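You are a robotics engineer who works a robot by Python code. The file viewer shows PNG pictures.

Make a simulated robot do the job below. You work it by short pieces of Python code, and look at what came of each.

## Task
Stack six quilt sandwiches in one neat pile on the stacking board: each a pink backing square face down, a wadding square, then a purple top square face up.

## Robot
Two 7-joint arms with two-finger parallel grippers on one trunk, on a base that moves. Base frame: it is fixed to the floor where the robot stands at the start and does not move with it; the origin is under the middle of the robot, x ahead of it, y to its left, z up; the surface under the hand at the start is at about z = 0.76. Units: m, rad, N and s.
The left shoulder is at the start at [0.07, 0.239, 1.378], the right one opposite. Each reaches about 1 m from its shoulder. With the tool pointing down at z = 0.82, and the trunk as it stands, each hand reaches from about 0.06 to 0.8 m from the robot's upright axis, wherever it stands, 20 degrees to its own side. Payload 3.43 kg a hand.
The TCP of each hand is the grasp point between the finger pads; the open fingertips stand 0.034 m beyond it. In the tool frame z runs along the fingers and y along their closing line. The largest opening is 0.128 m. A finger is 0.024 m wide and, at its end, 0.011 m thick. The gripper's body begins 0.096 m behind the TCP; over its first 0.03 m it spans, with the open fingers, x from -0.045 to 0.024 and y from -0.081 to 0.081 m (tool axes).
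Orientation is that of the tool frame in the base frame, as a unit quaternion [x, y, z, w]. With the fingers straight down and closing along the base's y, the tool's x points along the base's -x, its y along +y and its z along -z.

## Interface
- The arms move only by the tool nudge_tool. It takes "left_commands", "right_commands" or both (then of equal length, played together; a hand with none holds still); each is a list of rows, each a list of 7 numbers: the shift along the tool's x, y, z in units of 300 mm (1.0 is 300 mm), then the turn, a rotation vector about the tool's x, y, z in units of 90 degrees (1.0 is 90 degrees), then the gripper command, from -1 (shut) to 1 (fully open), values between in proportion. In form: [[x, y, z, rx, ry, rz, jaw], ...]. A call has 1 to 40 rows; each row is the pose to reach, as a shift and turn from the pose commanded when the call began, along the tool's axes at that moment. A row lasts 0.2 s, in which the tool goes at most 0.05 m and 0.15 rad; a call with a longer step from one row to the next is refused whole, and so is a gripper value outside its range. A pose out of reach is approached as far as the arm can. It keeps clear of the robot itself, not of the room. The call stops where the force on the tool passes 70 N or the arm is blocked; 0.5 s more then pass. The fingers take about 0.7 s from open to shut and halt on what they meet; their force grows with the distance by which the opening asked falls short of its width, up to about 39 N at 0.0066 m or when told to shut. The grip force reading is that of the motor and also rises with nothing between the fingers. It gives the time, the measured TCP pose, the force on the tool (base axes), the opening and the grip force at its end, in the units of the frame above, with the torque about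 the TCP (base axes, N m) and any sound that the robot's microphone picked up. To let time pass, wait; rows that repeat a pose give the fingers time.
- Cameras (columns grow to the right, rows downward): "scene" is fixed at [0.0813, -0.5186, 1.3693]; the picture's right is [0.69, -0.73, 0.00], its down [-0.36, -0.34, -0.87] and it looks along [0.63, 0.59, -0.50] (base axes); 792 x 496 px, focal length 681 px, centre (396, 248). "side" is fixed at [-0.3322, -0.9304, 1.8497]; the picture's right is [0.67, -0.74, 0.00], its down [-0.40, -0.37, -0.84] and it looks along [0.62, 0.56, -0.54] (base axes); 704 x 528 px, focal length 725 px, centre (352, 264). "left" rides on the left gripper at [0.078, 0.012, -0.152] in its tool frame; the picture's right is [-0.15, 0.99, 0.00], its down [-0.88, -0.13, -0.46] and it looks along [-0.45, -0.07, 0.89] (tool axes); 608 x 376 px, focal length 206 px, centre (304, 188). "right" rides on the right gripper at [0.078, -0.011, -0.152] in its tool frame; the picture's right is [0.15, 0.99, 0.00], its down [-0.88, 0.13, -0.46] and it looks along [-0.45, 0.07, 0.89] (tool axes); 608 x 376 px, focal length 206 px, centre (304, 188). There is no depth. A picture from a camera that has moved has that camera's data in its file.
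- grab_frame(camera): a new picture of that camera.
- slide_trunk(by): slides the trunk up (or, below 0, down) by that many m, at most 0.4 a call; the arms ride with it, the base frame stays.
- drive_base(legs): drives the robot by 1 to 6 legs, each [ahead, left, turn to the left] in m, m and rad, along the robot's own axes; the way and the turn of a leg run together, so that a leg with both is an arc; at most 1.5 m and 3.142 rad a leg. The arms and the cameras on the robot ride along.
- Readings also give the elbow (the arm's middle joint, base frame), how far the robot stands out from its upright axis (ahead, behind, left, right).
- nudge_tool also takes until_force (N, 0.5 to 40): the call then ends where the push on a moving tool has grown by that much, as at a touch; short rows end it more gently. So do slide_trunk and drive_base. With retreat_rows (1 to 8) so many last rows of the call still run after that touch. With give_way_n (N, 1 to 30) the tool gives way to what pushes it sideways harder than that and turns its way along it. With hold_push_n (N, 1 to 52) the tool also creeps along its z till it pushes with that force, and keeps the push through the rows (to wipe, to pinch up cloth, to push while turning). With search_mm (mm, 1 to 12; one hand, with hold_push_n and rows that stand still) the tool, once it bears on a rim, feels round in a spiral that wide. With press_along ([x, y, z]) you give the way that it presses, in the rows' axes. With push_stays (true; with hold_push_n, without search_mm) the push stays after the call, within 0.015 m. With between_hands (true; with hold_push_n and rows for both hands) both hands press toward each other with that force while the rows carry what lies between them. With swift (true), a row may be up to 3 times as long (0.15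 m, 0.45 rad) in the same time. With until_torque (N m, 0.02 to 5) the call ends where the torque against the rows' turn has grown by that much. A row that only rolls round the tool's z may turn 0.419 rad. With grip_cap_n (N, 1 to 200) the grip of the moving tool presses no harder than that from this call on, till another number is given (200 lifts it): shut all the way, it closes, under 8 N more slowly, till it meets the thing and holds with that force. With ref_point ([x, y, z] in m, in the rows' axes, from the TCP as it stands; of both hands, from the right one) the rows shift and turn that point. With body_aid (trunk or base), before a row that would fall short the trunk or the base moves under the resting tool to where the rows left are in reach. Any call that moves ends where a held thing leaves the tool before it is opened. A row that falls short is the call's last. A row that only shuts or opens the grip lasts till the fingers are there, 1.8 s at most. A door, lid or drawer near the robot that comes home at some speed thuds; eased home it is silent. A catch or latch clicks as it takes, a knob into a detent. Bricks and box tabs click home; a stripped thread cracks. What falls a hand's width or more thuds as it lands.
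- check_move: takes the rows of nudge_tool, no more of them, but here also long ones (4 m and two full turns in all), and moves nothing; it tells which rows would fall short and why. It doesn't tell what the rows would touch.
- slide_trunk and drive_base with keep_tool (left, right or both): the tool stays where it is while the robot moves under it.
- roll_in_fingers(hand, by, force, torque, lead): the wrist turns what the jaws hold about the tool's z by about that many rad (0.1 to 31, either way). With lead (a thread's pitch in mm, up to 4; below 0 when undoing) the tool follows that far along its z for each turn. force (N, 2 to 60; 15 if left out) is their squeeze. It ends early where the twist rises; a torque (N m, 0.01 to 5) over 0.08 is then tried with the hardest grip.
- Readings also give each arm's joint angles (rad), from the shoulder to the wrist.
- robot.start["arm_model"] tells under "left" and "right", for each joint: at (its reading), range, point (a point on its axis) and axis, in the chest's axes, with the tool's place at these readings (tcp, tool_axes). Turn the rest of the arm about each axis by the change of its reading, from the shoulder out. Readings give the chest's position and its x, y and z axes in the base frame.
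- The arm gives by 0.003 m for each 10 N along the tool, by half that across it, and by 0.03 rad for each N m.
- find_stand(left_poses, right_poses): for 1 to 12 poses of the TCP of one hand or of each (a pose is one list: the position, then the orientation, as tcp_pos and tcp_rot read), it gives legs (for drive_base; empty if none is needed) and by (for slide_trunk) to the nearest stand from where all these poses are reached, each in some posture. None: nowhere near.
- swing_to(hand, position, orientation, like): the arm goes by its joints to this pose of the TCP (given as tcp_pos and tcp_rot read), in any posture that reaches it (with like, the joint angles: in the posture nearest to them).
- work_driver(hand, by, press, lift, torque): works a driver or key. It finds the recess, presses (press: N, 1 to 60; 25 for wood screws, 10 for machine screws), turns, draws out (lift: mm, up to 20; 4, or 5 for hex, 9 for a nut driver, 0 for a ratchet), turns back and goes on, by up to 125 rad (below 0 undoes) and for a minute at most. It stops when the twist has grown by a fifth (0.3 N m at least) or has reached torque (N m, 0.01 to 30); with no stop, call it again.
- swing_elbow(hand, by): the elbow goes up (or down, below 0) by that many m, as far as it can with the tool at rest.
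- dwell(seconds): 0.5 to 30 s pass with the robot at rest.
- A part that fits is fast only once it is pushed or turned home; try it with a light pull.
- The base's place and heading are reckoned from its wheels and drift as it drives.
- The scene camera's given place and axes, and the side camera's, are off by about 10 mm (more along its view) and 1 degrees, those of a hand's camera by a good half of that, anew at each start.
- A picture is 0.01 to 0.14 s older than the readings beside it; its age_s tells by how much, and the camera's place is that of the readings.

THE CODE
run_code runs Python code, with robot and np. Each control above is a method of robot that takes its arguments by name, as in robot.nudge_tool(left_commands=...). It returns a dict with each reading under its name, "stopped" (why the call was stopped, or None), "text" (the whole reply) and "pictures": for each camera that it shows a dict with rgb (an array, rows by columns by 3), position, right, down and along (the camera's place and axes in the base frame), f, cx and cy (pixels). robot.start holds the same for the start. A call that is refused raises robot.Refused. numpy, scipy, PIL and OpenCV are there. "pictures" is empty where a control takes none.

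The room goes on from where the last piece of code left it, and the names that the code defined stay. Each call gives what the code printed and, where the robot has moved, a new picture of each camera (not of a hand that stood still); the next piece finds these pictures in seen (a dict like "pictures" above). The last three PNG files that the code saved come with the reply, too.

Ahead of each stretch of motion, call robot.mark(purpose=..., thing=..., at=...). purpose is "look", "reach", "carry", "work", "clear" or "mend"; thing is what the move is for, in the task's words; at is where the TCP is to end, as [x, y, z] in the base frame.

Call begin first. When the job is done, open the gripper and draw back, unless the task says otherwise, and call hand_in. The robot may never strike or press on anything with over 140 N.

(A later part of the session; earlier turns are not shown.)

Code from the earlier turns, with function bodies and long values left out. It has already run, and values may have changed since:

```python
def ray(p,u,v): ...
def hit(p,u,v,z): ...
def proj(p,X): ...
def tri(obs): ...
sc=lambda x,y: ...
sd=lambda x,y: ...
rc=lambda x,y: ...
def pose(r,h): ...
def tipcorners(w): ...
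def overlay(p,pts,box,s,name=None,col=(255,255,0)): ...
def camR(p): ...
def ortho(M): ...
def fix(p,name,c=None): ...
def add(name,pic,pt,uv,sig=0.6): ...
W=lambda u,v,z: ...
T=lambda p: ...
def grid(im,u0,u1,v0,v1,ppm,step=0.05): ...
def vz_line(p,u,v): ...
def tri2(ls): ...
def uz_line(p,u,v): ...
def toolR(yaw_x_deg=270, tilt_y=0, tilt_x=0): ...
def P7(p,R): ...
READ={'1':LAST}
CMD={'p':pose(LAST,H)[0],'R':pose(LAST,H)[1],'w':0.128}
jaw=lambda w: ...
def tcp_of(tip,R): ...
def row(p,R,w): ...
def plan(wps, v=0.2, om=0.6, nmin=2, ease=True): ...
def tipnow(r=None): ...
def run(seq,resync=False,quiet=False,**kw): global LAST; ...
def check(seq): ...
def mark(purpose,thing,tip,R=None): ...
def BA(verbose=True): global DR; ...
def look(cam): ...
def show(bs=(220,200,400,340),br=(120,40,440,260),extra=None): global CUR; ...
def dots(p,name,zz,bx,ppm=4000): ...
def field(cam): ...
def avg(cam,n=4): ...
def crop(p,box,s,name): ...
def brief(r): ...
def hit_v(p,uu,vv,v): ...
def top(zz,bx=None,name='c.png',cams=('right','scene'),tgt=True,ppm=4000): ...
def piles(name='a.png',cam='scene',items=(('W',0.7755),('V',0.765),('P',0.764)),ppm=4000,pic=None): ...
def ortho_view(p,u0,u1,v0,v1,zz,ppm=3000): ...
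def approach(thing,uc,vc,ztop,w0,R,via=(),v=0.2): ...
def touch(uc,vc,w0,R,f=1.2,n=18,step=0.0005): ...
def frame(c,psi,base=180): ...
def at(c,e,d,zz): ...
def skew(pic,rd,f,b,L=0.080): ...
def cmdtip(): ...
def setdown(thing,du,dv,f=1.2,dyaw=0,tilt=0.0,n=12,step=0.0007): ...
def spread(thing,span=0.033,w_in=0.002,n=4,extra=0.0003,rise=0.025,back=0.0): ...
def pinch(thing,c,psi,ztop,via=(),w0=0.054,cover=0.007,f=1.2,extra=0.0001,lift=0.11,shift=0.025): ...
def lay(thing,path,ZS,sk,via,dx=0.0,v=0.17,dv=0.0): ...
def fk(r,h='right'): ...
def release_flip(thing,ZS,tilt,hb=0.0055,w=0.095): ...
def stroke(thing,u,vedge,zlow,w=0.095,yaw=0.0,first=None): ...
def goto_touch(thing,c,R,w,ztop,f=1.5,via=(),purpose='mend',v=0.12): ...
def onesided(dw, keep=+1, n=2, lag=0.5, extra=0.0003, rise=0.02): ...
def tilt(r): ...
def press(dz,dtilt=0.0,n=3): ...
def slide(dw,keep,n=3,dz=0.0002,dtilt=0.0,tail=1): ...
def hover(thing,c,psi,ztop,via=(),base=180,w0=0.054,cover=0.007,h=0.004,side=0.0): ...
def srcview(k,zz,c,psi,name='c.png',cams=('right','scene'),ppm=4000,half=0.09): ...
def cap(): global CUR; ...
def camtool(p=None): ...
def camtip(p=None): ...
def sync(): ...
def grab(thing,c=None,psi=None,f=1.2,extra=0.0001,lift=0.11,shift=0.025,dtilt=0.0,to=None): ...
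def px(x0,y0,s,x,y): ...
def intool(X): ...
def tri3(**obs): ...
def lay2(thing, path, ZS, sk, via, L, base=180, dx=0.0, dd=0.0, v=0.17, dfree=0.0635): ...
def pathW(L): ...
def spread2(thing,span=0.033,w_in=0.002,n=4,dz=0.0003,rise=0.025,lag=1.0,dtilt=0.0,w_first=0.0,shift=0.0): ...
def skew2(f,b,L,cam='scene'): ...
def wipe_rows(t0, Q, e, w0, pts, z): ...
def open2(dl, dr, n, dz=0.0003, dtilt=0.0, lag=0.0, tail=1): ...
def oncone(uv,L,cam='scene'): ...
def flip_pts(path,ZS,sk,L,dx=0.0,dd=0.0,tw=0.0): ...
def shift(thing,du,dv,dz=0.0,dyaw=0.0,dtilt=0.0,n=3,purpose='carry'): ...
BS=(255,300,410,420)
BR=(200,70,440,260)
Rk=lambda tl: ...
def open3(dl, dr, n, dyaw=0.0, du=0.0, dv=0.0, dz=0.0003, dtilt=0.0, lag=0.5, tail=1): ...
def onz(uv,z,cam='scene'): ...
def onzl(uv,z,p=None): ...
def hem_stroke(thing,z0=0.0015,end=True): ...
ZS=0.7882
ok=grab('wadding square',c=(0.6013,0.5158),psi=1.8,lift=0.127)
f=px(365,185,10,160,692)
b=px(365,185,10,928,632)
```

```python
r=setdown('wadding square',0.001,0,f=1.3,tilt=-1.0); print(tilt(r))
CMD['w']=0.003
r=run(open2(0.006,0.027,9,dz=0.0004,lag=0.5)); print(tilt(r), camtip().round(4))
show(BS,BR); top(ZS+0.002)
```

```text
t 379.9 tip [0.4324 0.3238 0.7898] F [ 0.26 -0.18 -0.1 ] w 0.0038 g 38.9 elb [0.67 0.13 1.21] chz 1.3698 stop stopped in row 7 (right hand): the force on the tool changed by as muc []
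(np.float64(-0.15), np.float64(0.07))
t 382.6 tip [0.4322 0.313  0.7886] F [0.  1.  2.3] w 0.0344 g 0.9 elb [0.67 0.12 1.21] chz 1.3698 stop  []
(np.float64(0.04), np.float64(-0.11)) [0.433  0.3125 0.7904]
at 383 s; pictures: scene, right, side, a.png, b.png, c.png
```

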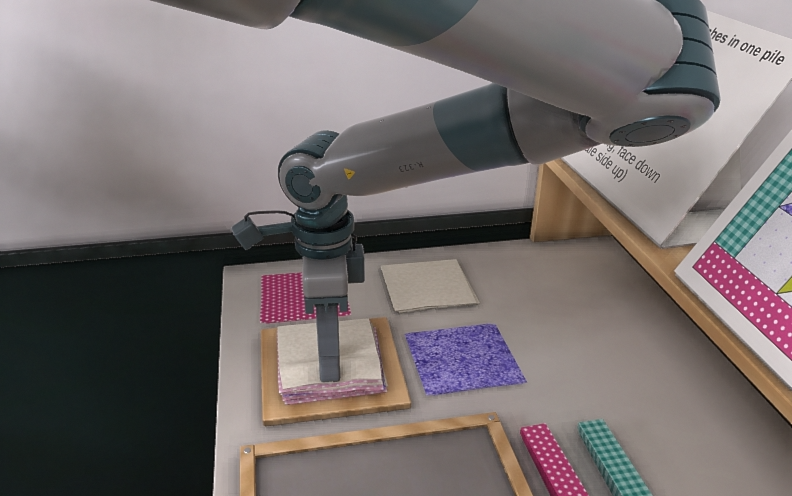

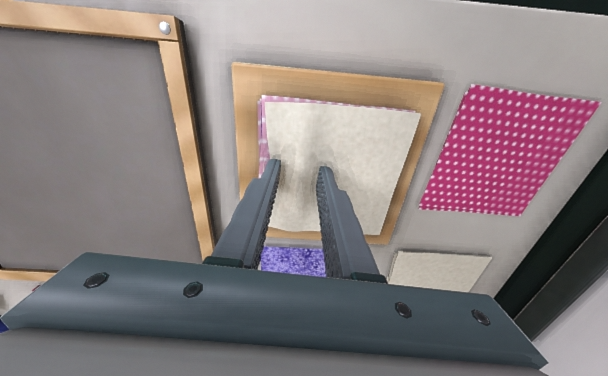

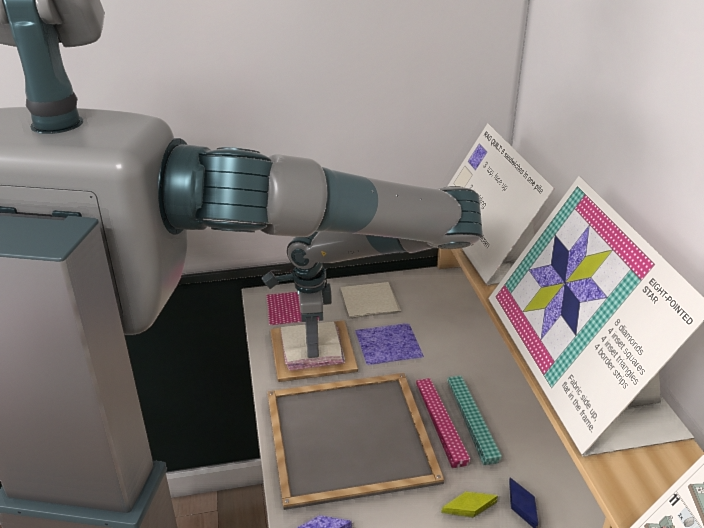

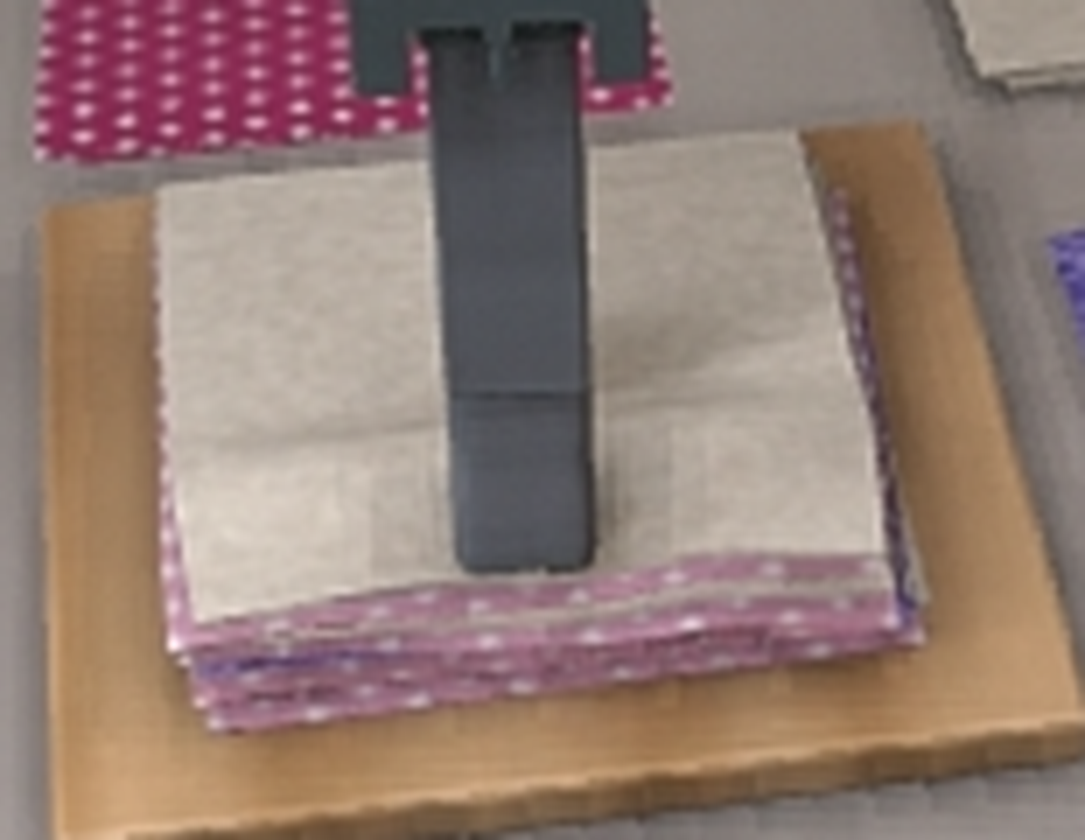

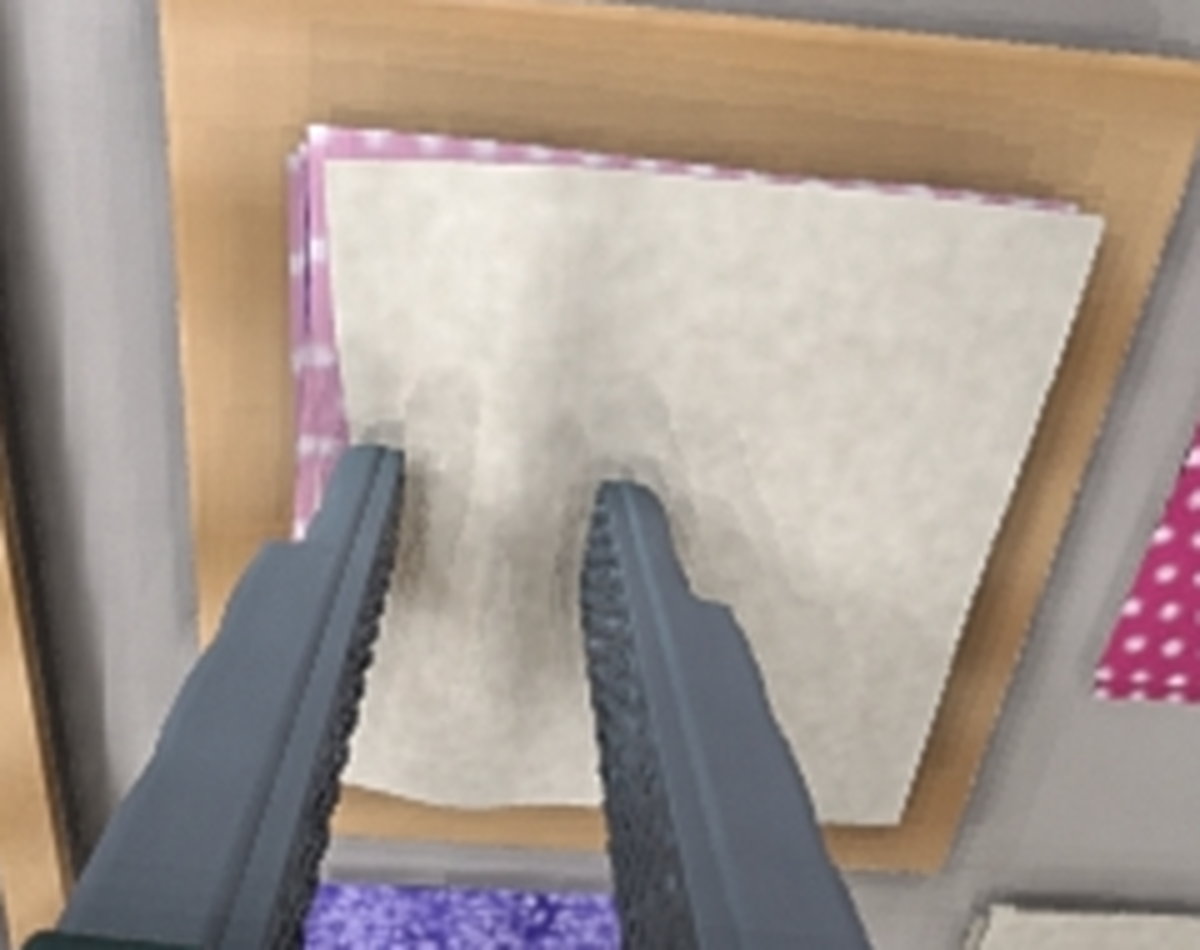

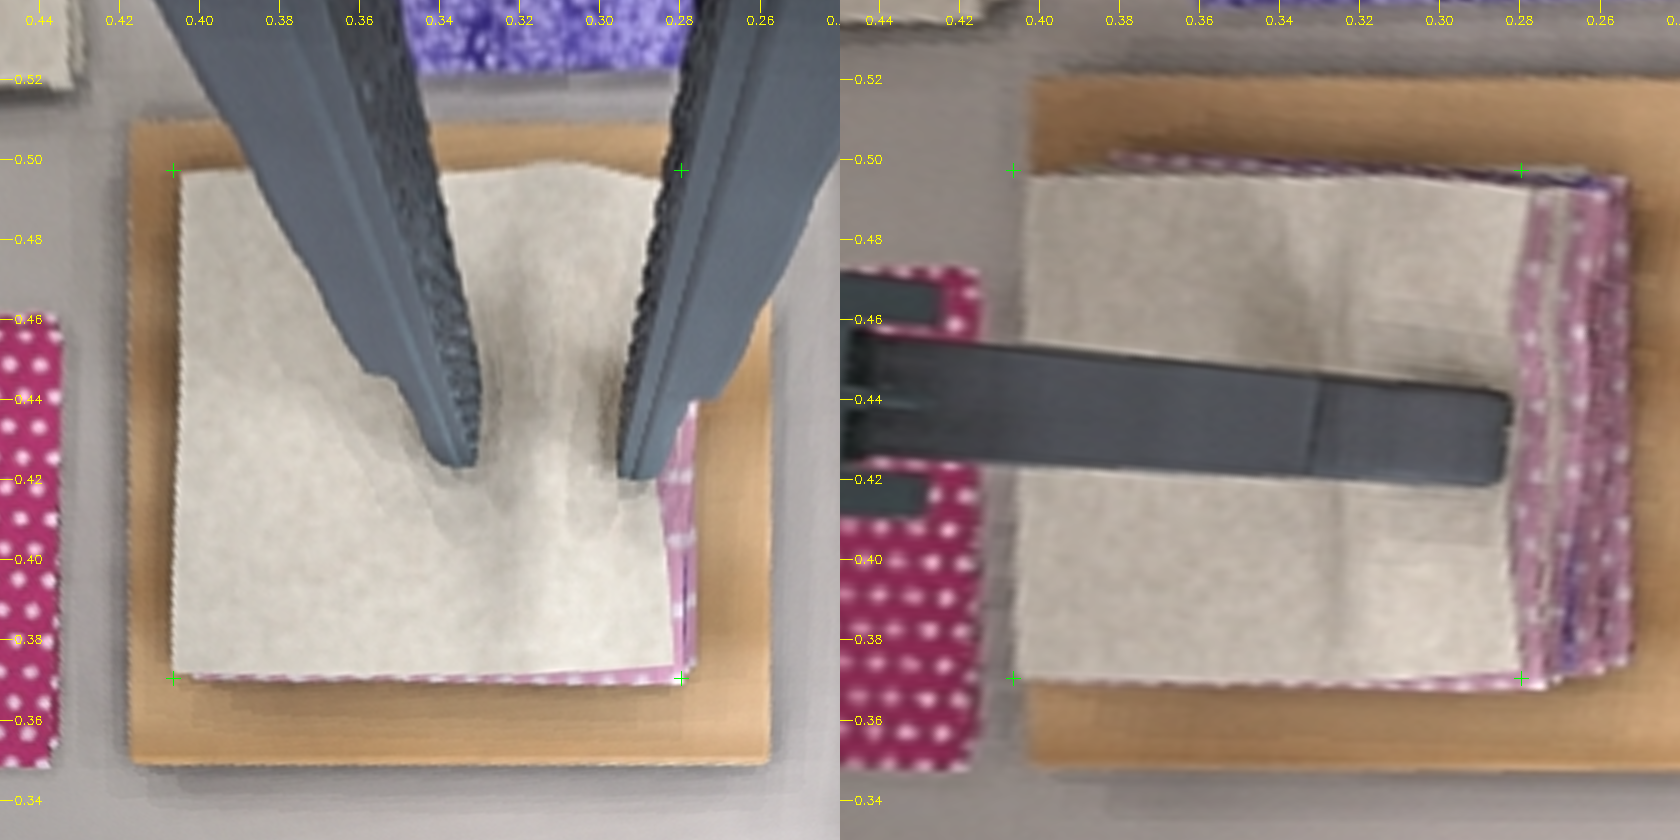

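```python
r=run(open2(0.0,0.005,2,dz=0.0,dtilt=-0.2,tail=1)); print(tilt(r))
t0=cmdtip(); Q=CMD['R']
hover('purple top square',(0.612,0.3358),1.45,0.7632,via=[((t0[0],t0[1],t0[2]+0.008),Q),(0.47,0.312,0.818),(0.57,0.307,0.80)],h=0.004,cover=0.009)
cap(); srcview('V',0.762,(0.612,0.3358),1.45,name='b.png'); top(ZS+0.002,cams=('scene','side')); crop(CUR['scene'],BS,8,'a.png')
```

```text
t 383.3 tip [0.432  0.3136 0.7887] F [-0.22  0.46  1.5 ] w 0.0413 g 0.1 elb [0.67 0.12 1.21] chz 1.3698 stop  []
(np.float64(-0.47), np.float64(-0.05))
t 385.2 tip [0.6119 0.3062 0.7684] F [-0.26 -0.32 -0.3 ] w 0.0544 g 0.0 elb [0.71 0.06 1.25] chz 1.3695 stop  []
aim [0.6127 0.3083 0.7632] tilt (np.float64(-0.03), np.float64(0.11))
at 385 s; pictures: scene, right, side, b.png, c.png, a.png
```

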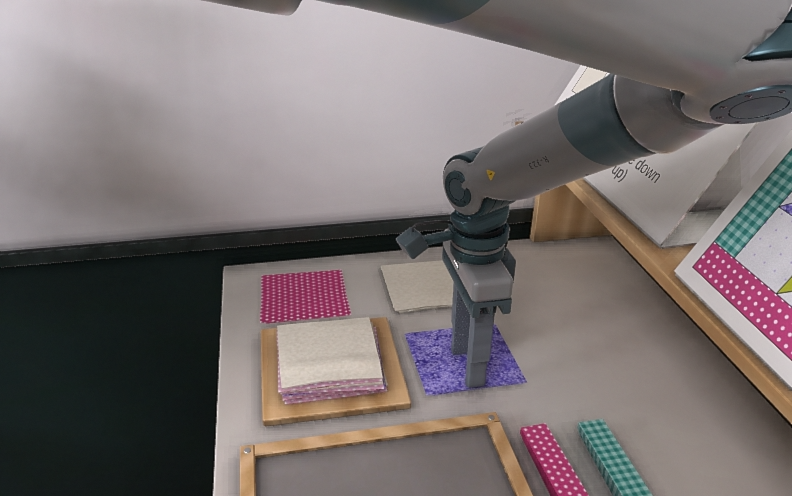

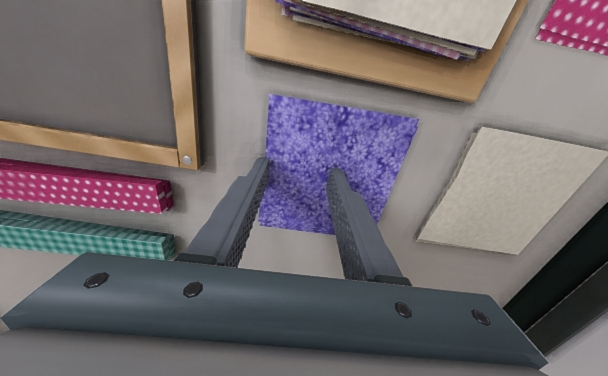

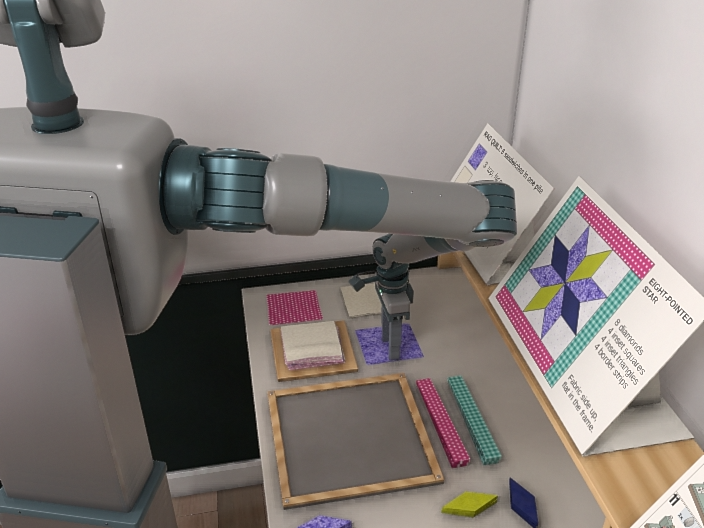

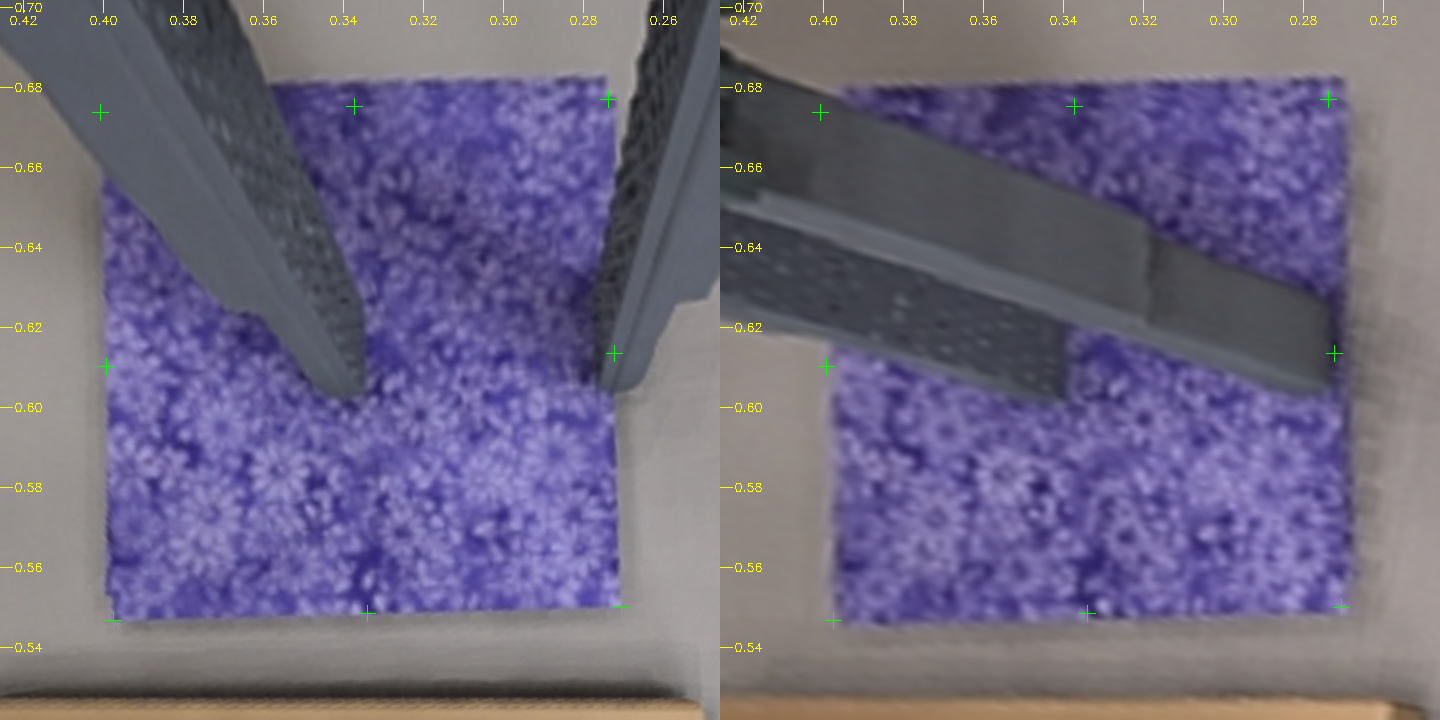

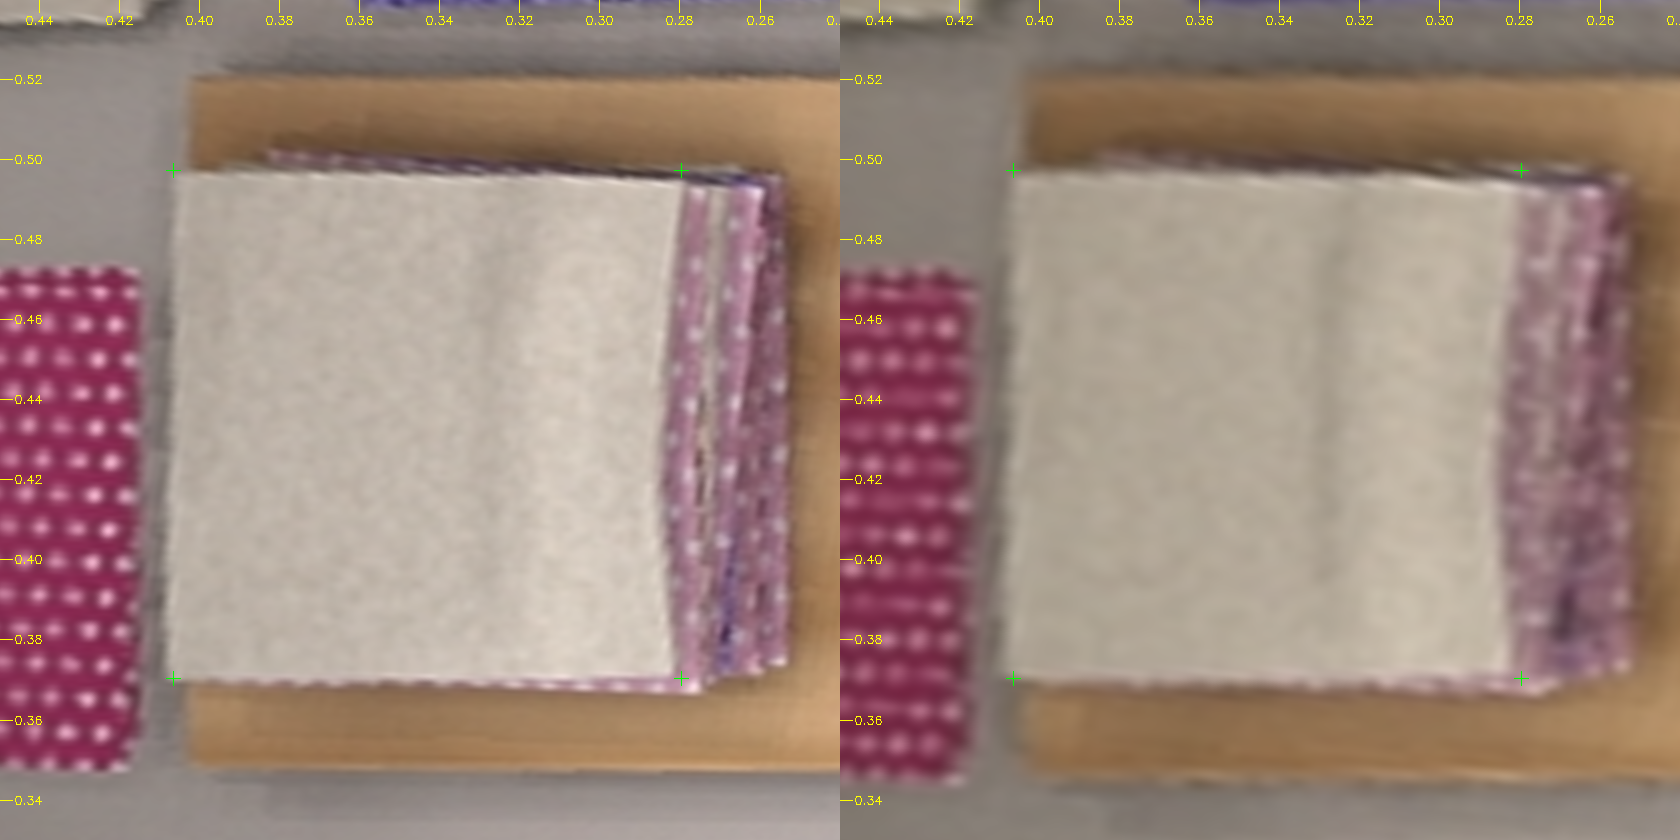

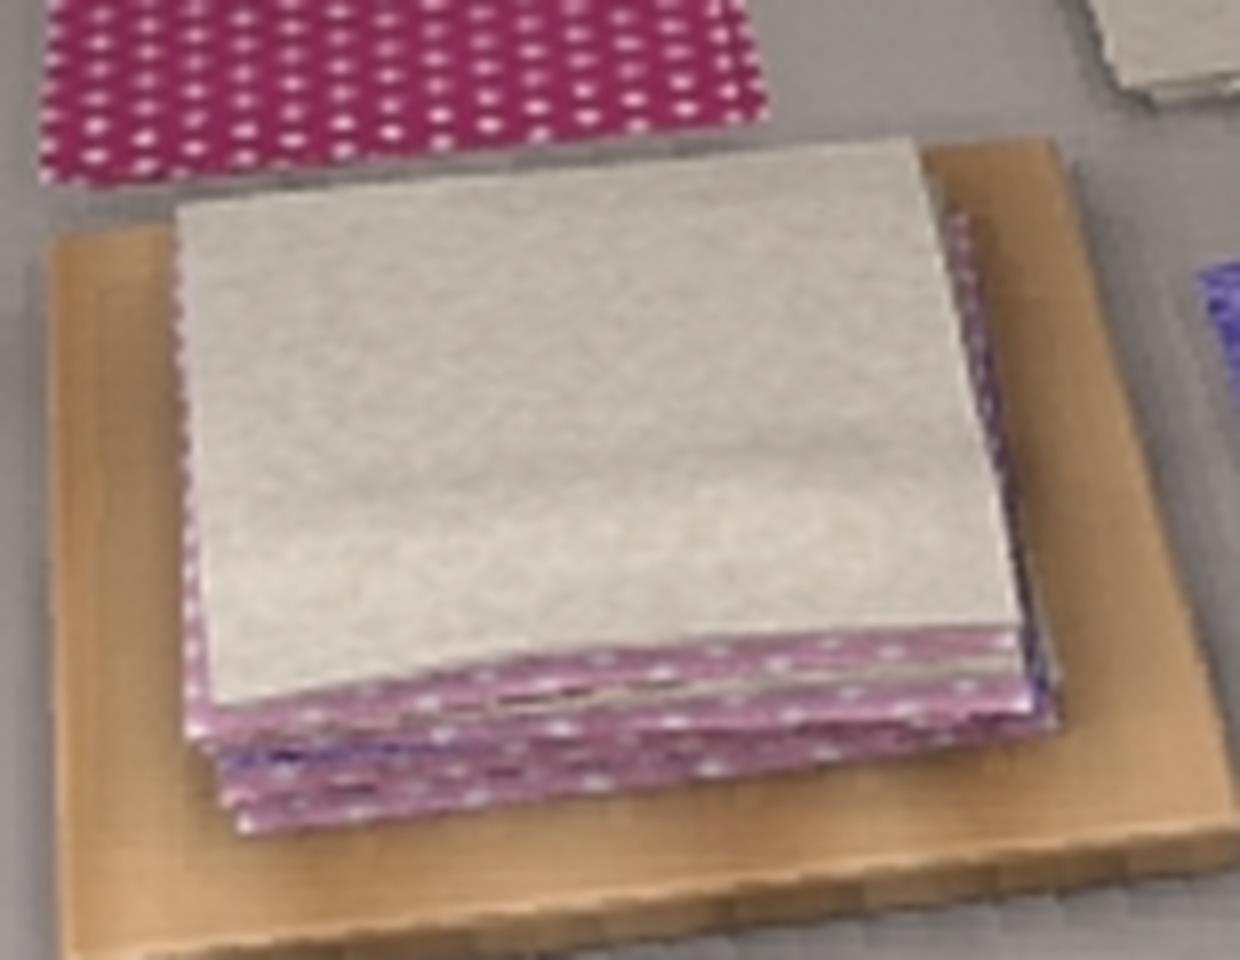

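```python
ZS=0.7912; UC,VC,PSI=0.434,0.343,-1.0
ok=grab('purple top square',c=(0.612,0.3361),psi=1.45,lift=0.134); print(ok, camtip().round(4))
cap(); crop(CUR['scene'],(400,235,540,345),9,'a.png'); crop(CUR['right'],(240,70,360,190),9,'b.png'); crop(READ['pinched'],(200,70,440,260),5,'c.png')
```

```text
t 387.4 tip [0.6144 0.3109 0.7629] F [-0.14 -0.48  0.8 ] w 0.0544 g 0.0 elb [0.7  0.06 1.25] chz 1.37 stop stopped in row 9 (right hand): the force on the tool changed by as muc []
tilt (np.float64(-0.03), np.float64(0.11))
t 390.2 tip [0.614  0.309  0.7633] F [-0.16  0.88  0.6 ] w 0.0022 g 8.4 elb [0.7  0.06 1.25] chz 1.37 stop  []
t 391.8 tip [0.6148 0.3326 0.897 ] F [ 0.06 -0.58  0.  ] w 0.0022 g 8.3 elb [0.72 0.04 1.3 ] chz 1.37 stop  []
True [0.6153 0.3323 0.8983]
at 392 s; pictures: scene, right, side, a.png, b.png, c.png
```

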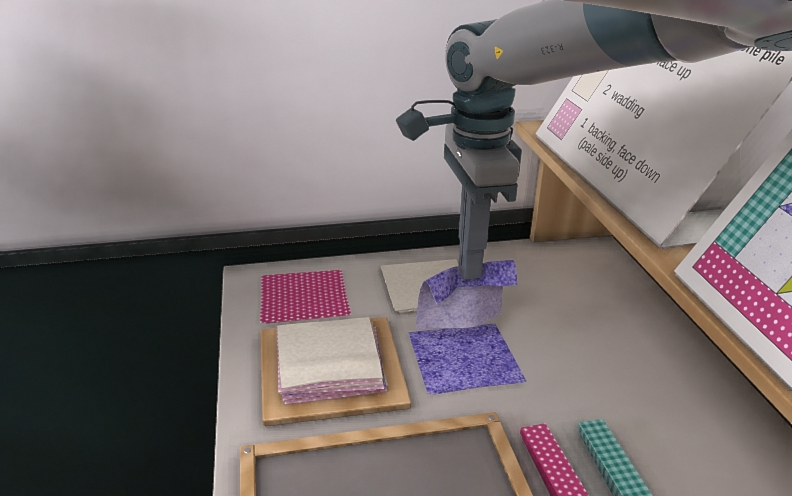

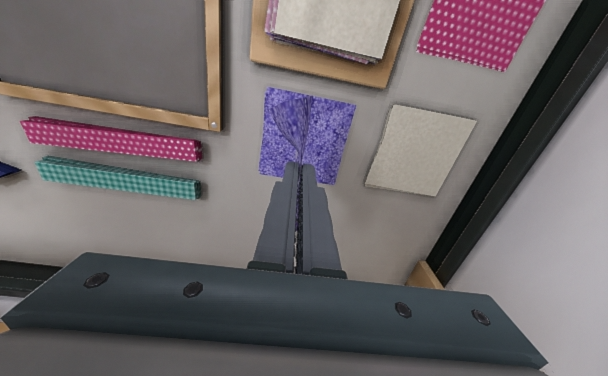

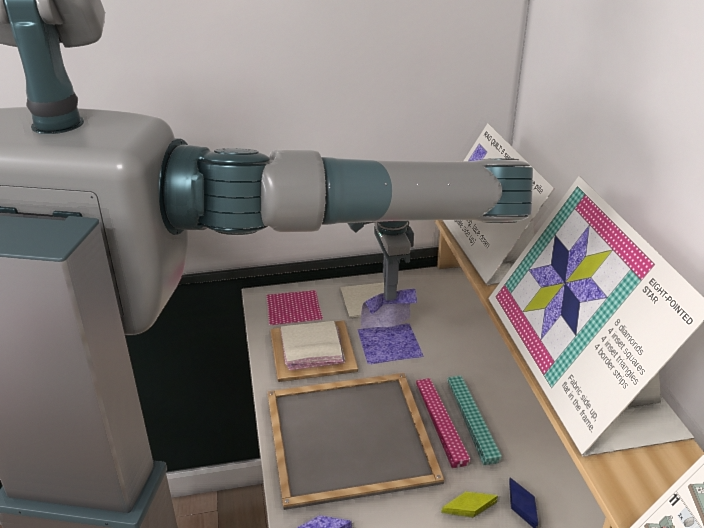

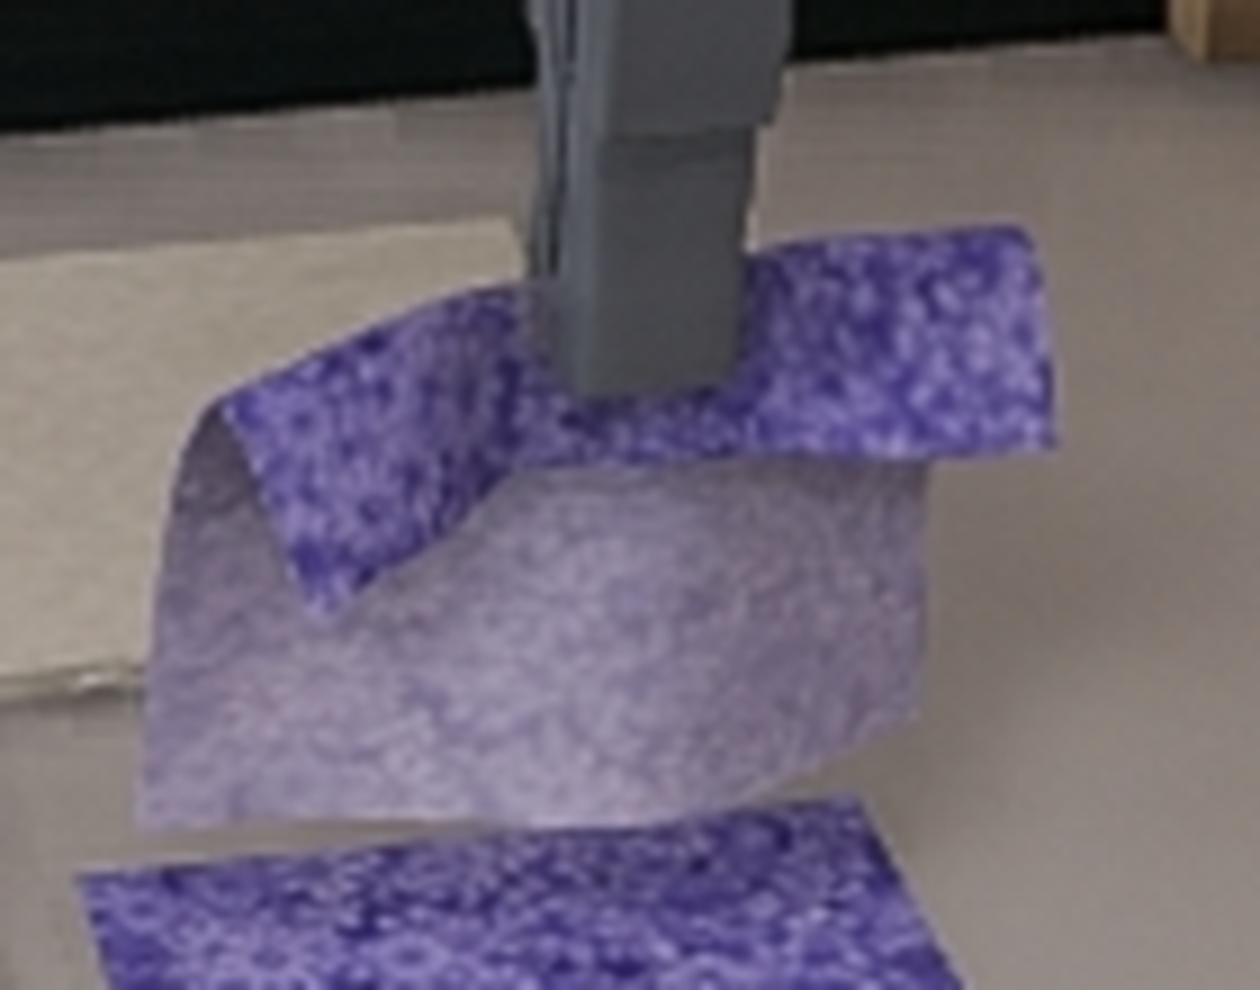

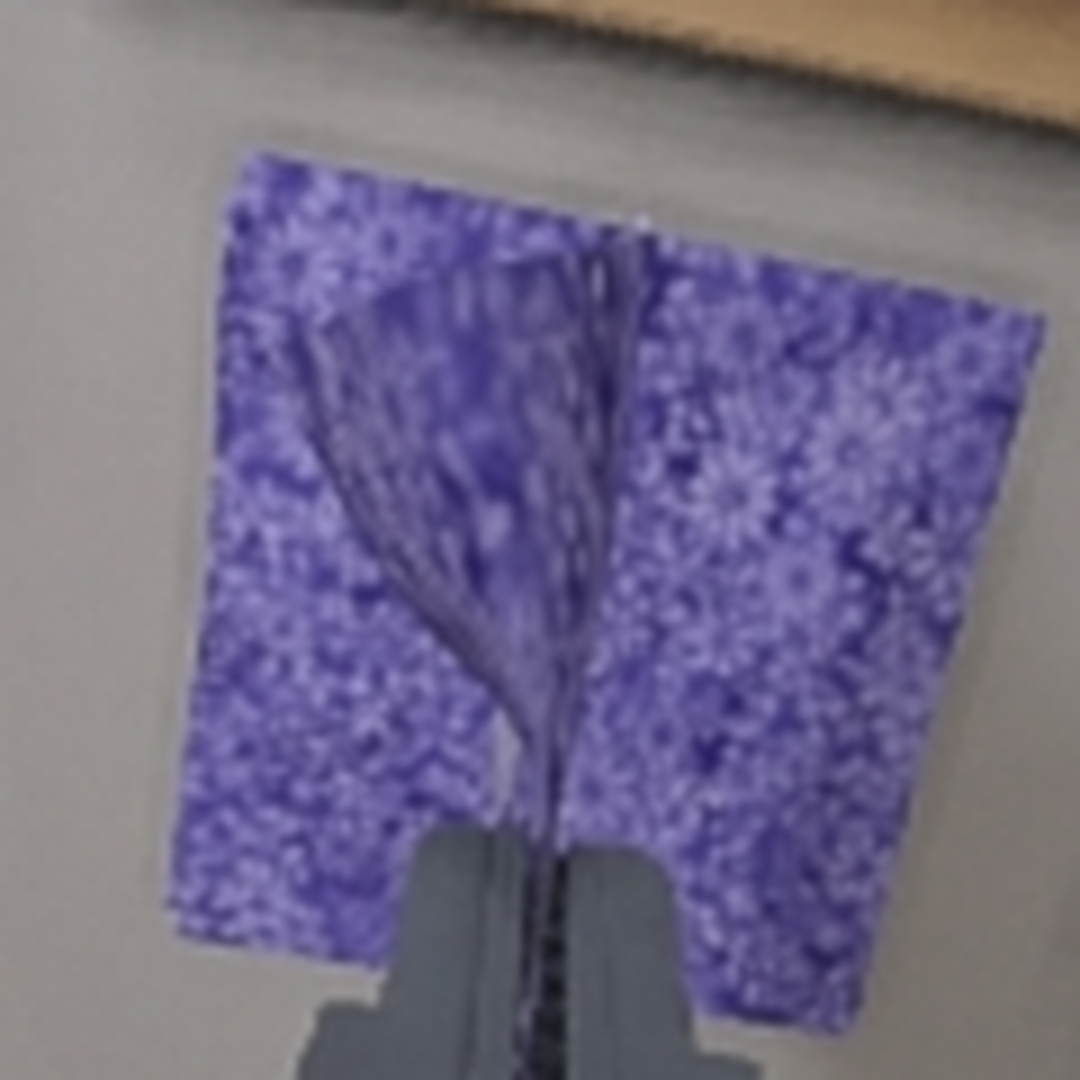

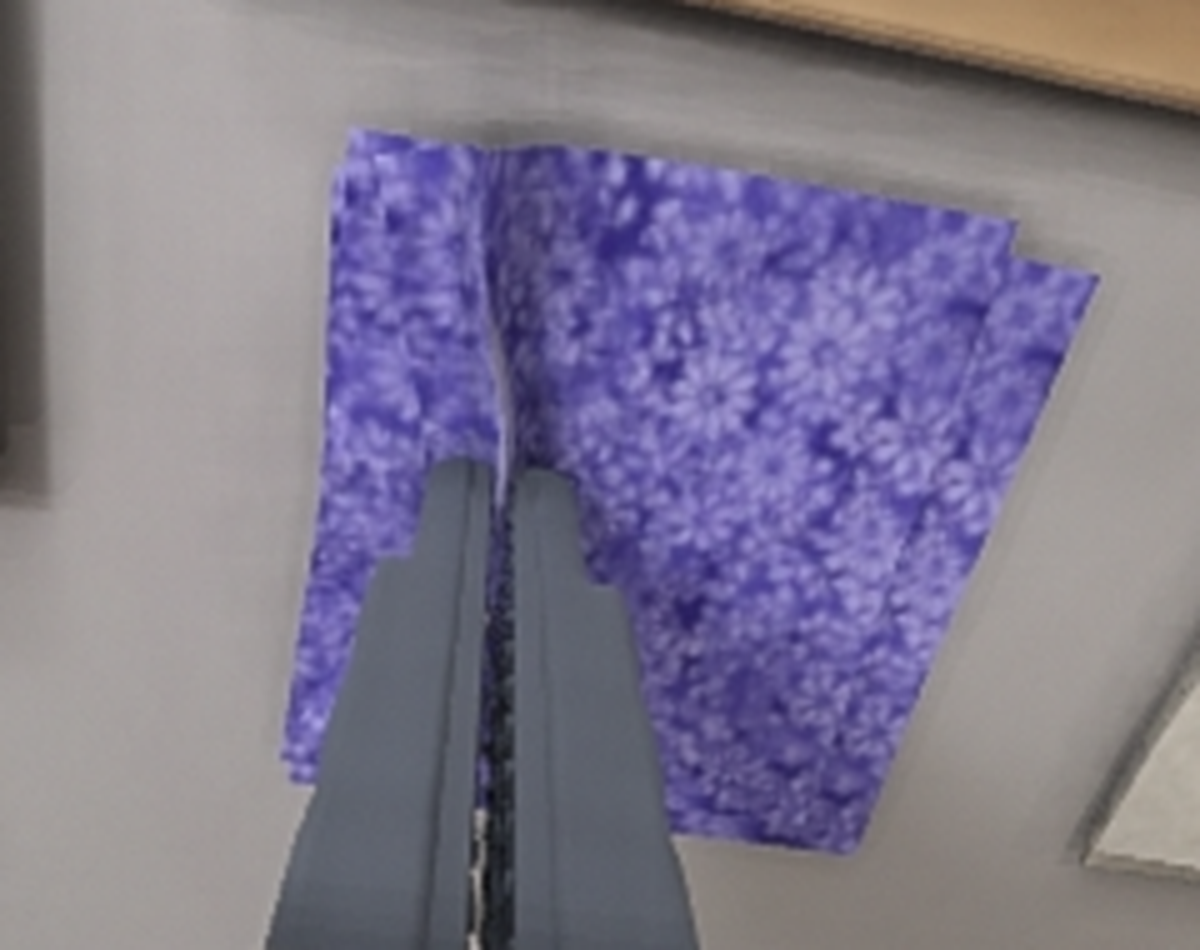

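```python
f=px(400,235,9,135,832); b=px(400,235,9,918,715)
for L in (0.078,0.082): skew2(f,b,L)
tri3(scene=f,right=px(240,70,9,642,215))
tri3(scene=px(400,235,9,325,615),right=px(240,70,9,295,320))
tri3(scene=px(400,235,9,515,468),right=px(240,70,9,528,740))
tri3(scene=px(400,235,9,440,545),right=px(240,70,9,430,620))
crop(CUR['right'],(275,130,325,180),20,'b.png'); crop(CUR['scene'],(440,262,500,302),20,'a.png')
```

```text
L 0.078 corners [[0.0688, 0.0029, 0.0779], [-0.0517, 0.0088, 0.0775]] width 0.1205 skew 6.3
L 0.082 corners [[0.0676, 0.0077, 0.0816], [-0.0536, 0.0132, 0.0809]] width 0.1212 skew 4.9
table [0.5482 0.3342 0.8198] tool [0.0667 0.0039 0.0789] [array([1.4, 0. ]), array([ 0.6, -1.6])]
table [0.5633 0.3001 0.88  ] tool [ 0.0527 -0.031   0.0187] [array([-0.3,  0. ]), array([-0.1,  0.5])]
table [0.5989 0.3293 0.8808] tool [ 0.0164 -0.0025  0.0176] [array([ 0.8, -0.2]), array([ 0.3, -1. ])]
table [0.5871 0.3173 0.8778] tool [ 0.0286 -0.0142  0.0208] [array([ 2.2, -0.5]), array([ 0.8, -2.9])]
at 392 s; pictures: b.png, a.png
```

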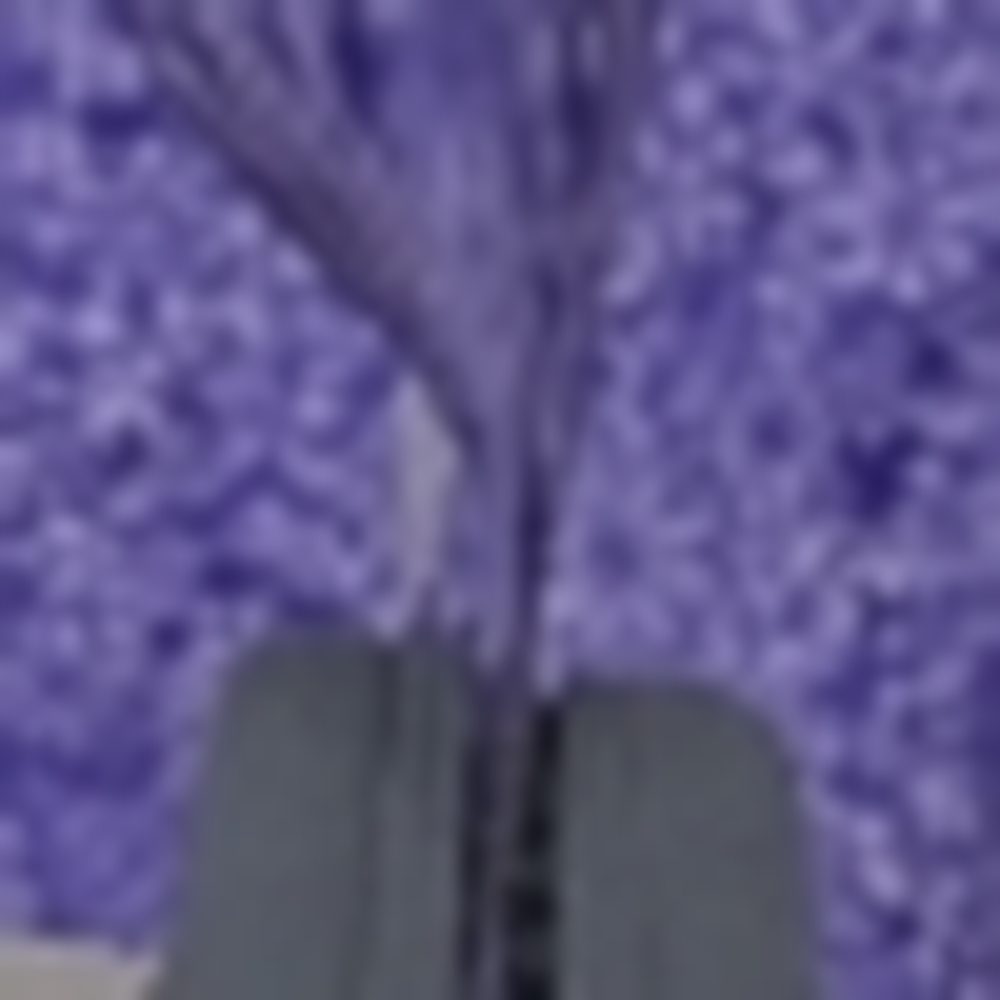

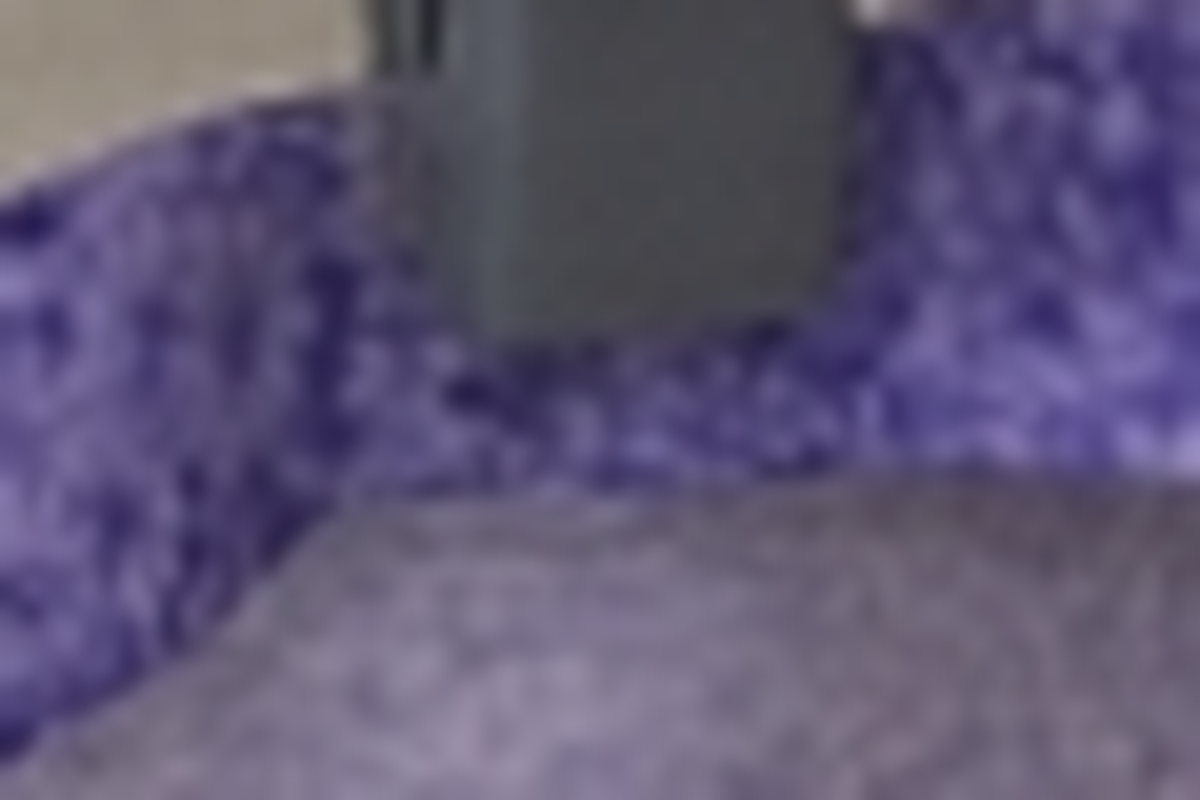

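```python
PATH_V3A=[(0.068,0.100,0),(0.062,0.078,0),(0.048,0.062,3),(0.028,0.047,9),(0.009,0.034,16),(-0.005,0.025,22),(-0.011,0.0210,25)]
r=lay2('purple top square',PATH_V3A,ZS,1.5,[(0.52,0.385,0.903)],0.079,dx=-0.003)
show(BS,BR); top(ZS+0.001)
```

```text
t 396.6 tip [0.4355 0.3321 0.8108] F [ 0.1 -0.3  0.5] w 0.0022 g 8.1 elb [0.63 0.22 1.22] chz 1.3694 stop  []
aim [0.4369 0.3319 0.8122] settled [0.4347 0.3312 0.8121]
at 397 s; pictures: scene, right, side, a.png, b.png, c.png
```

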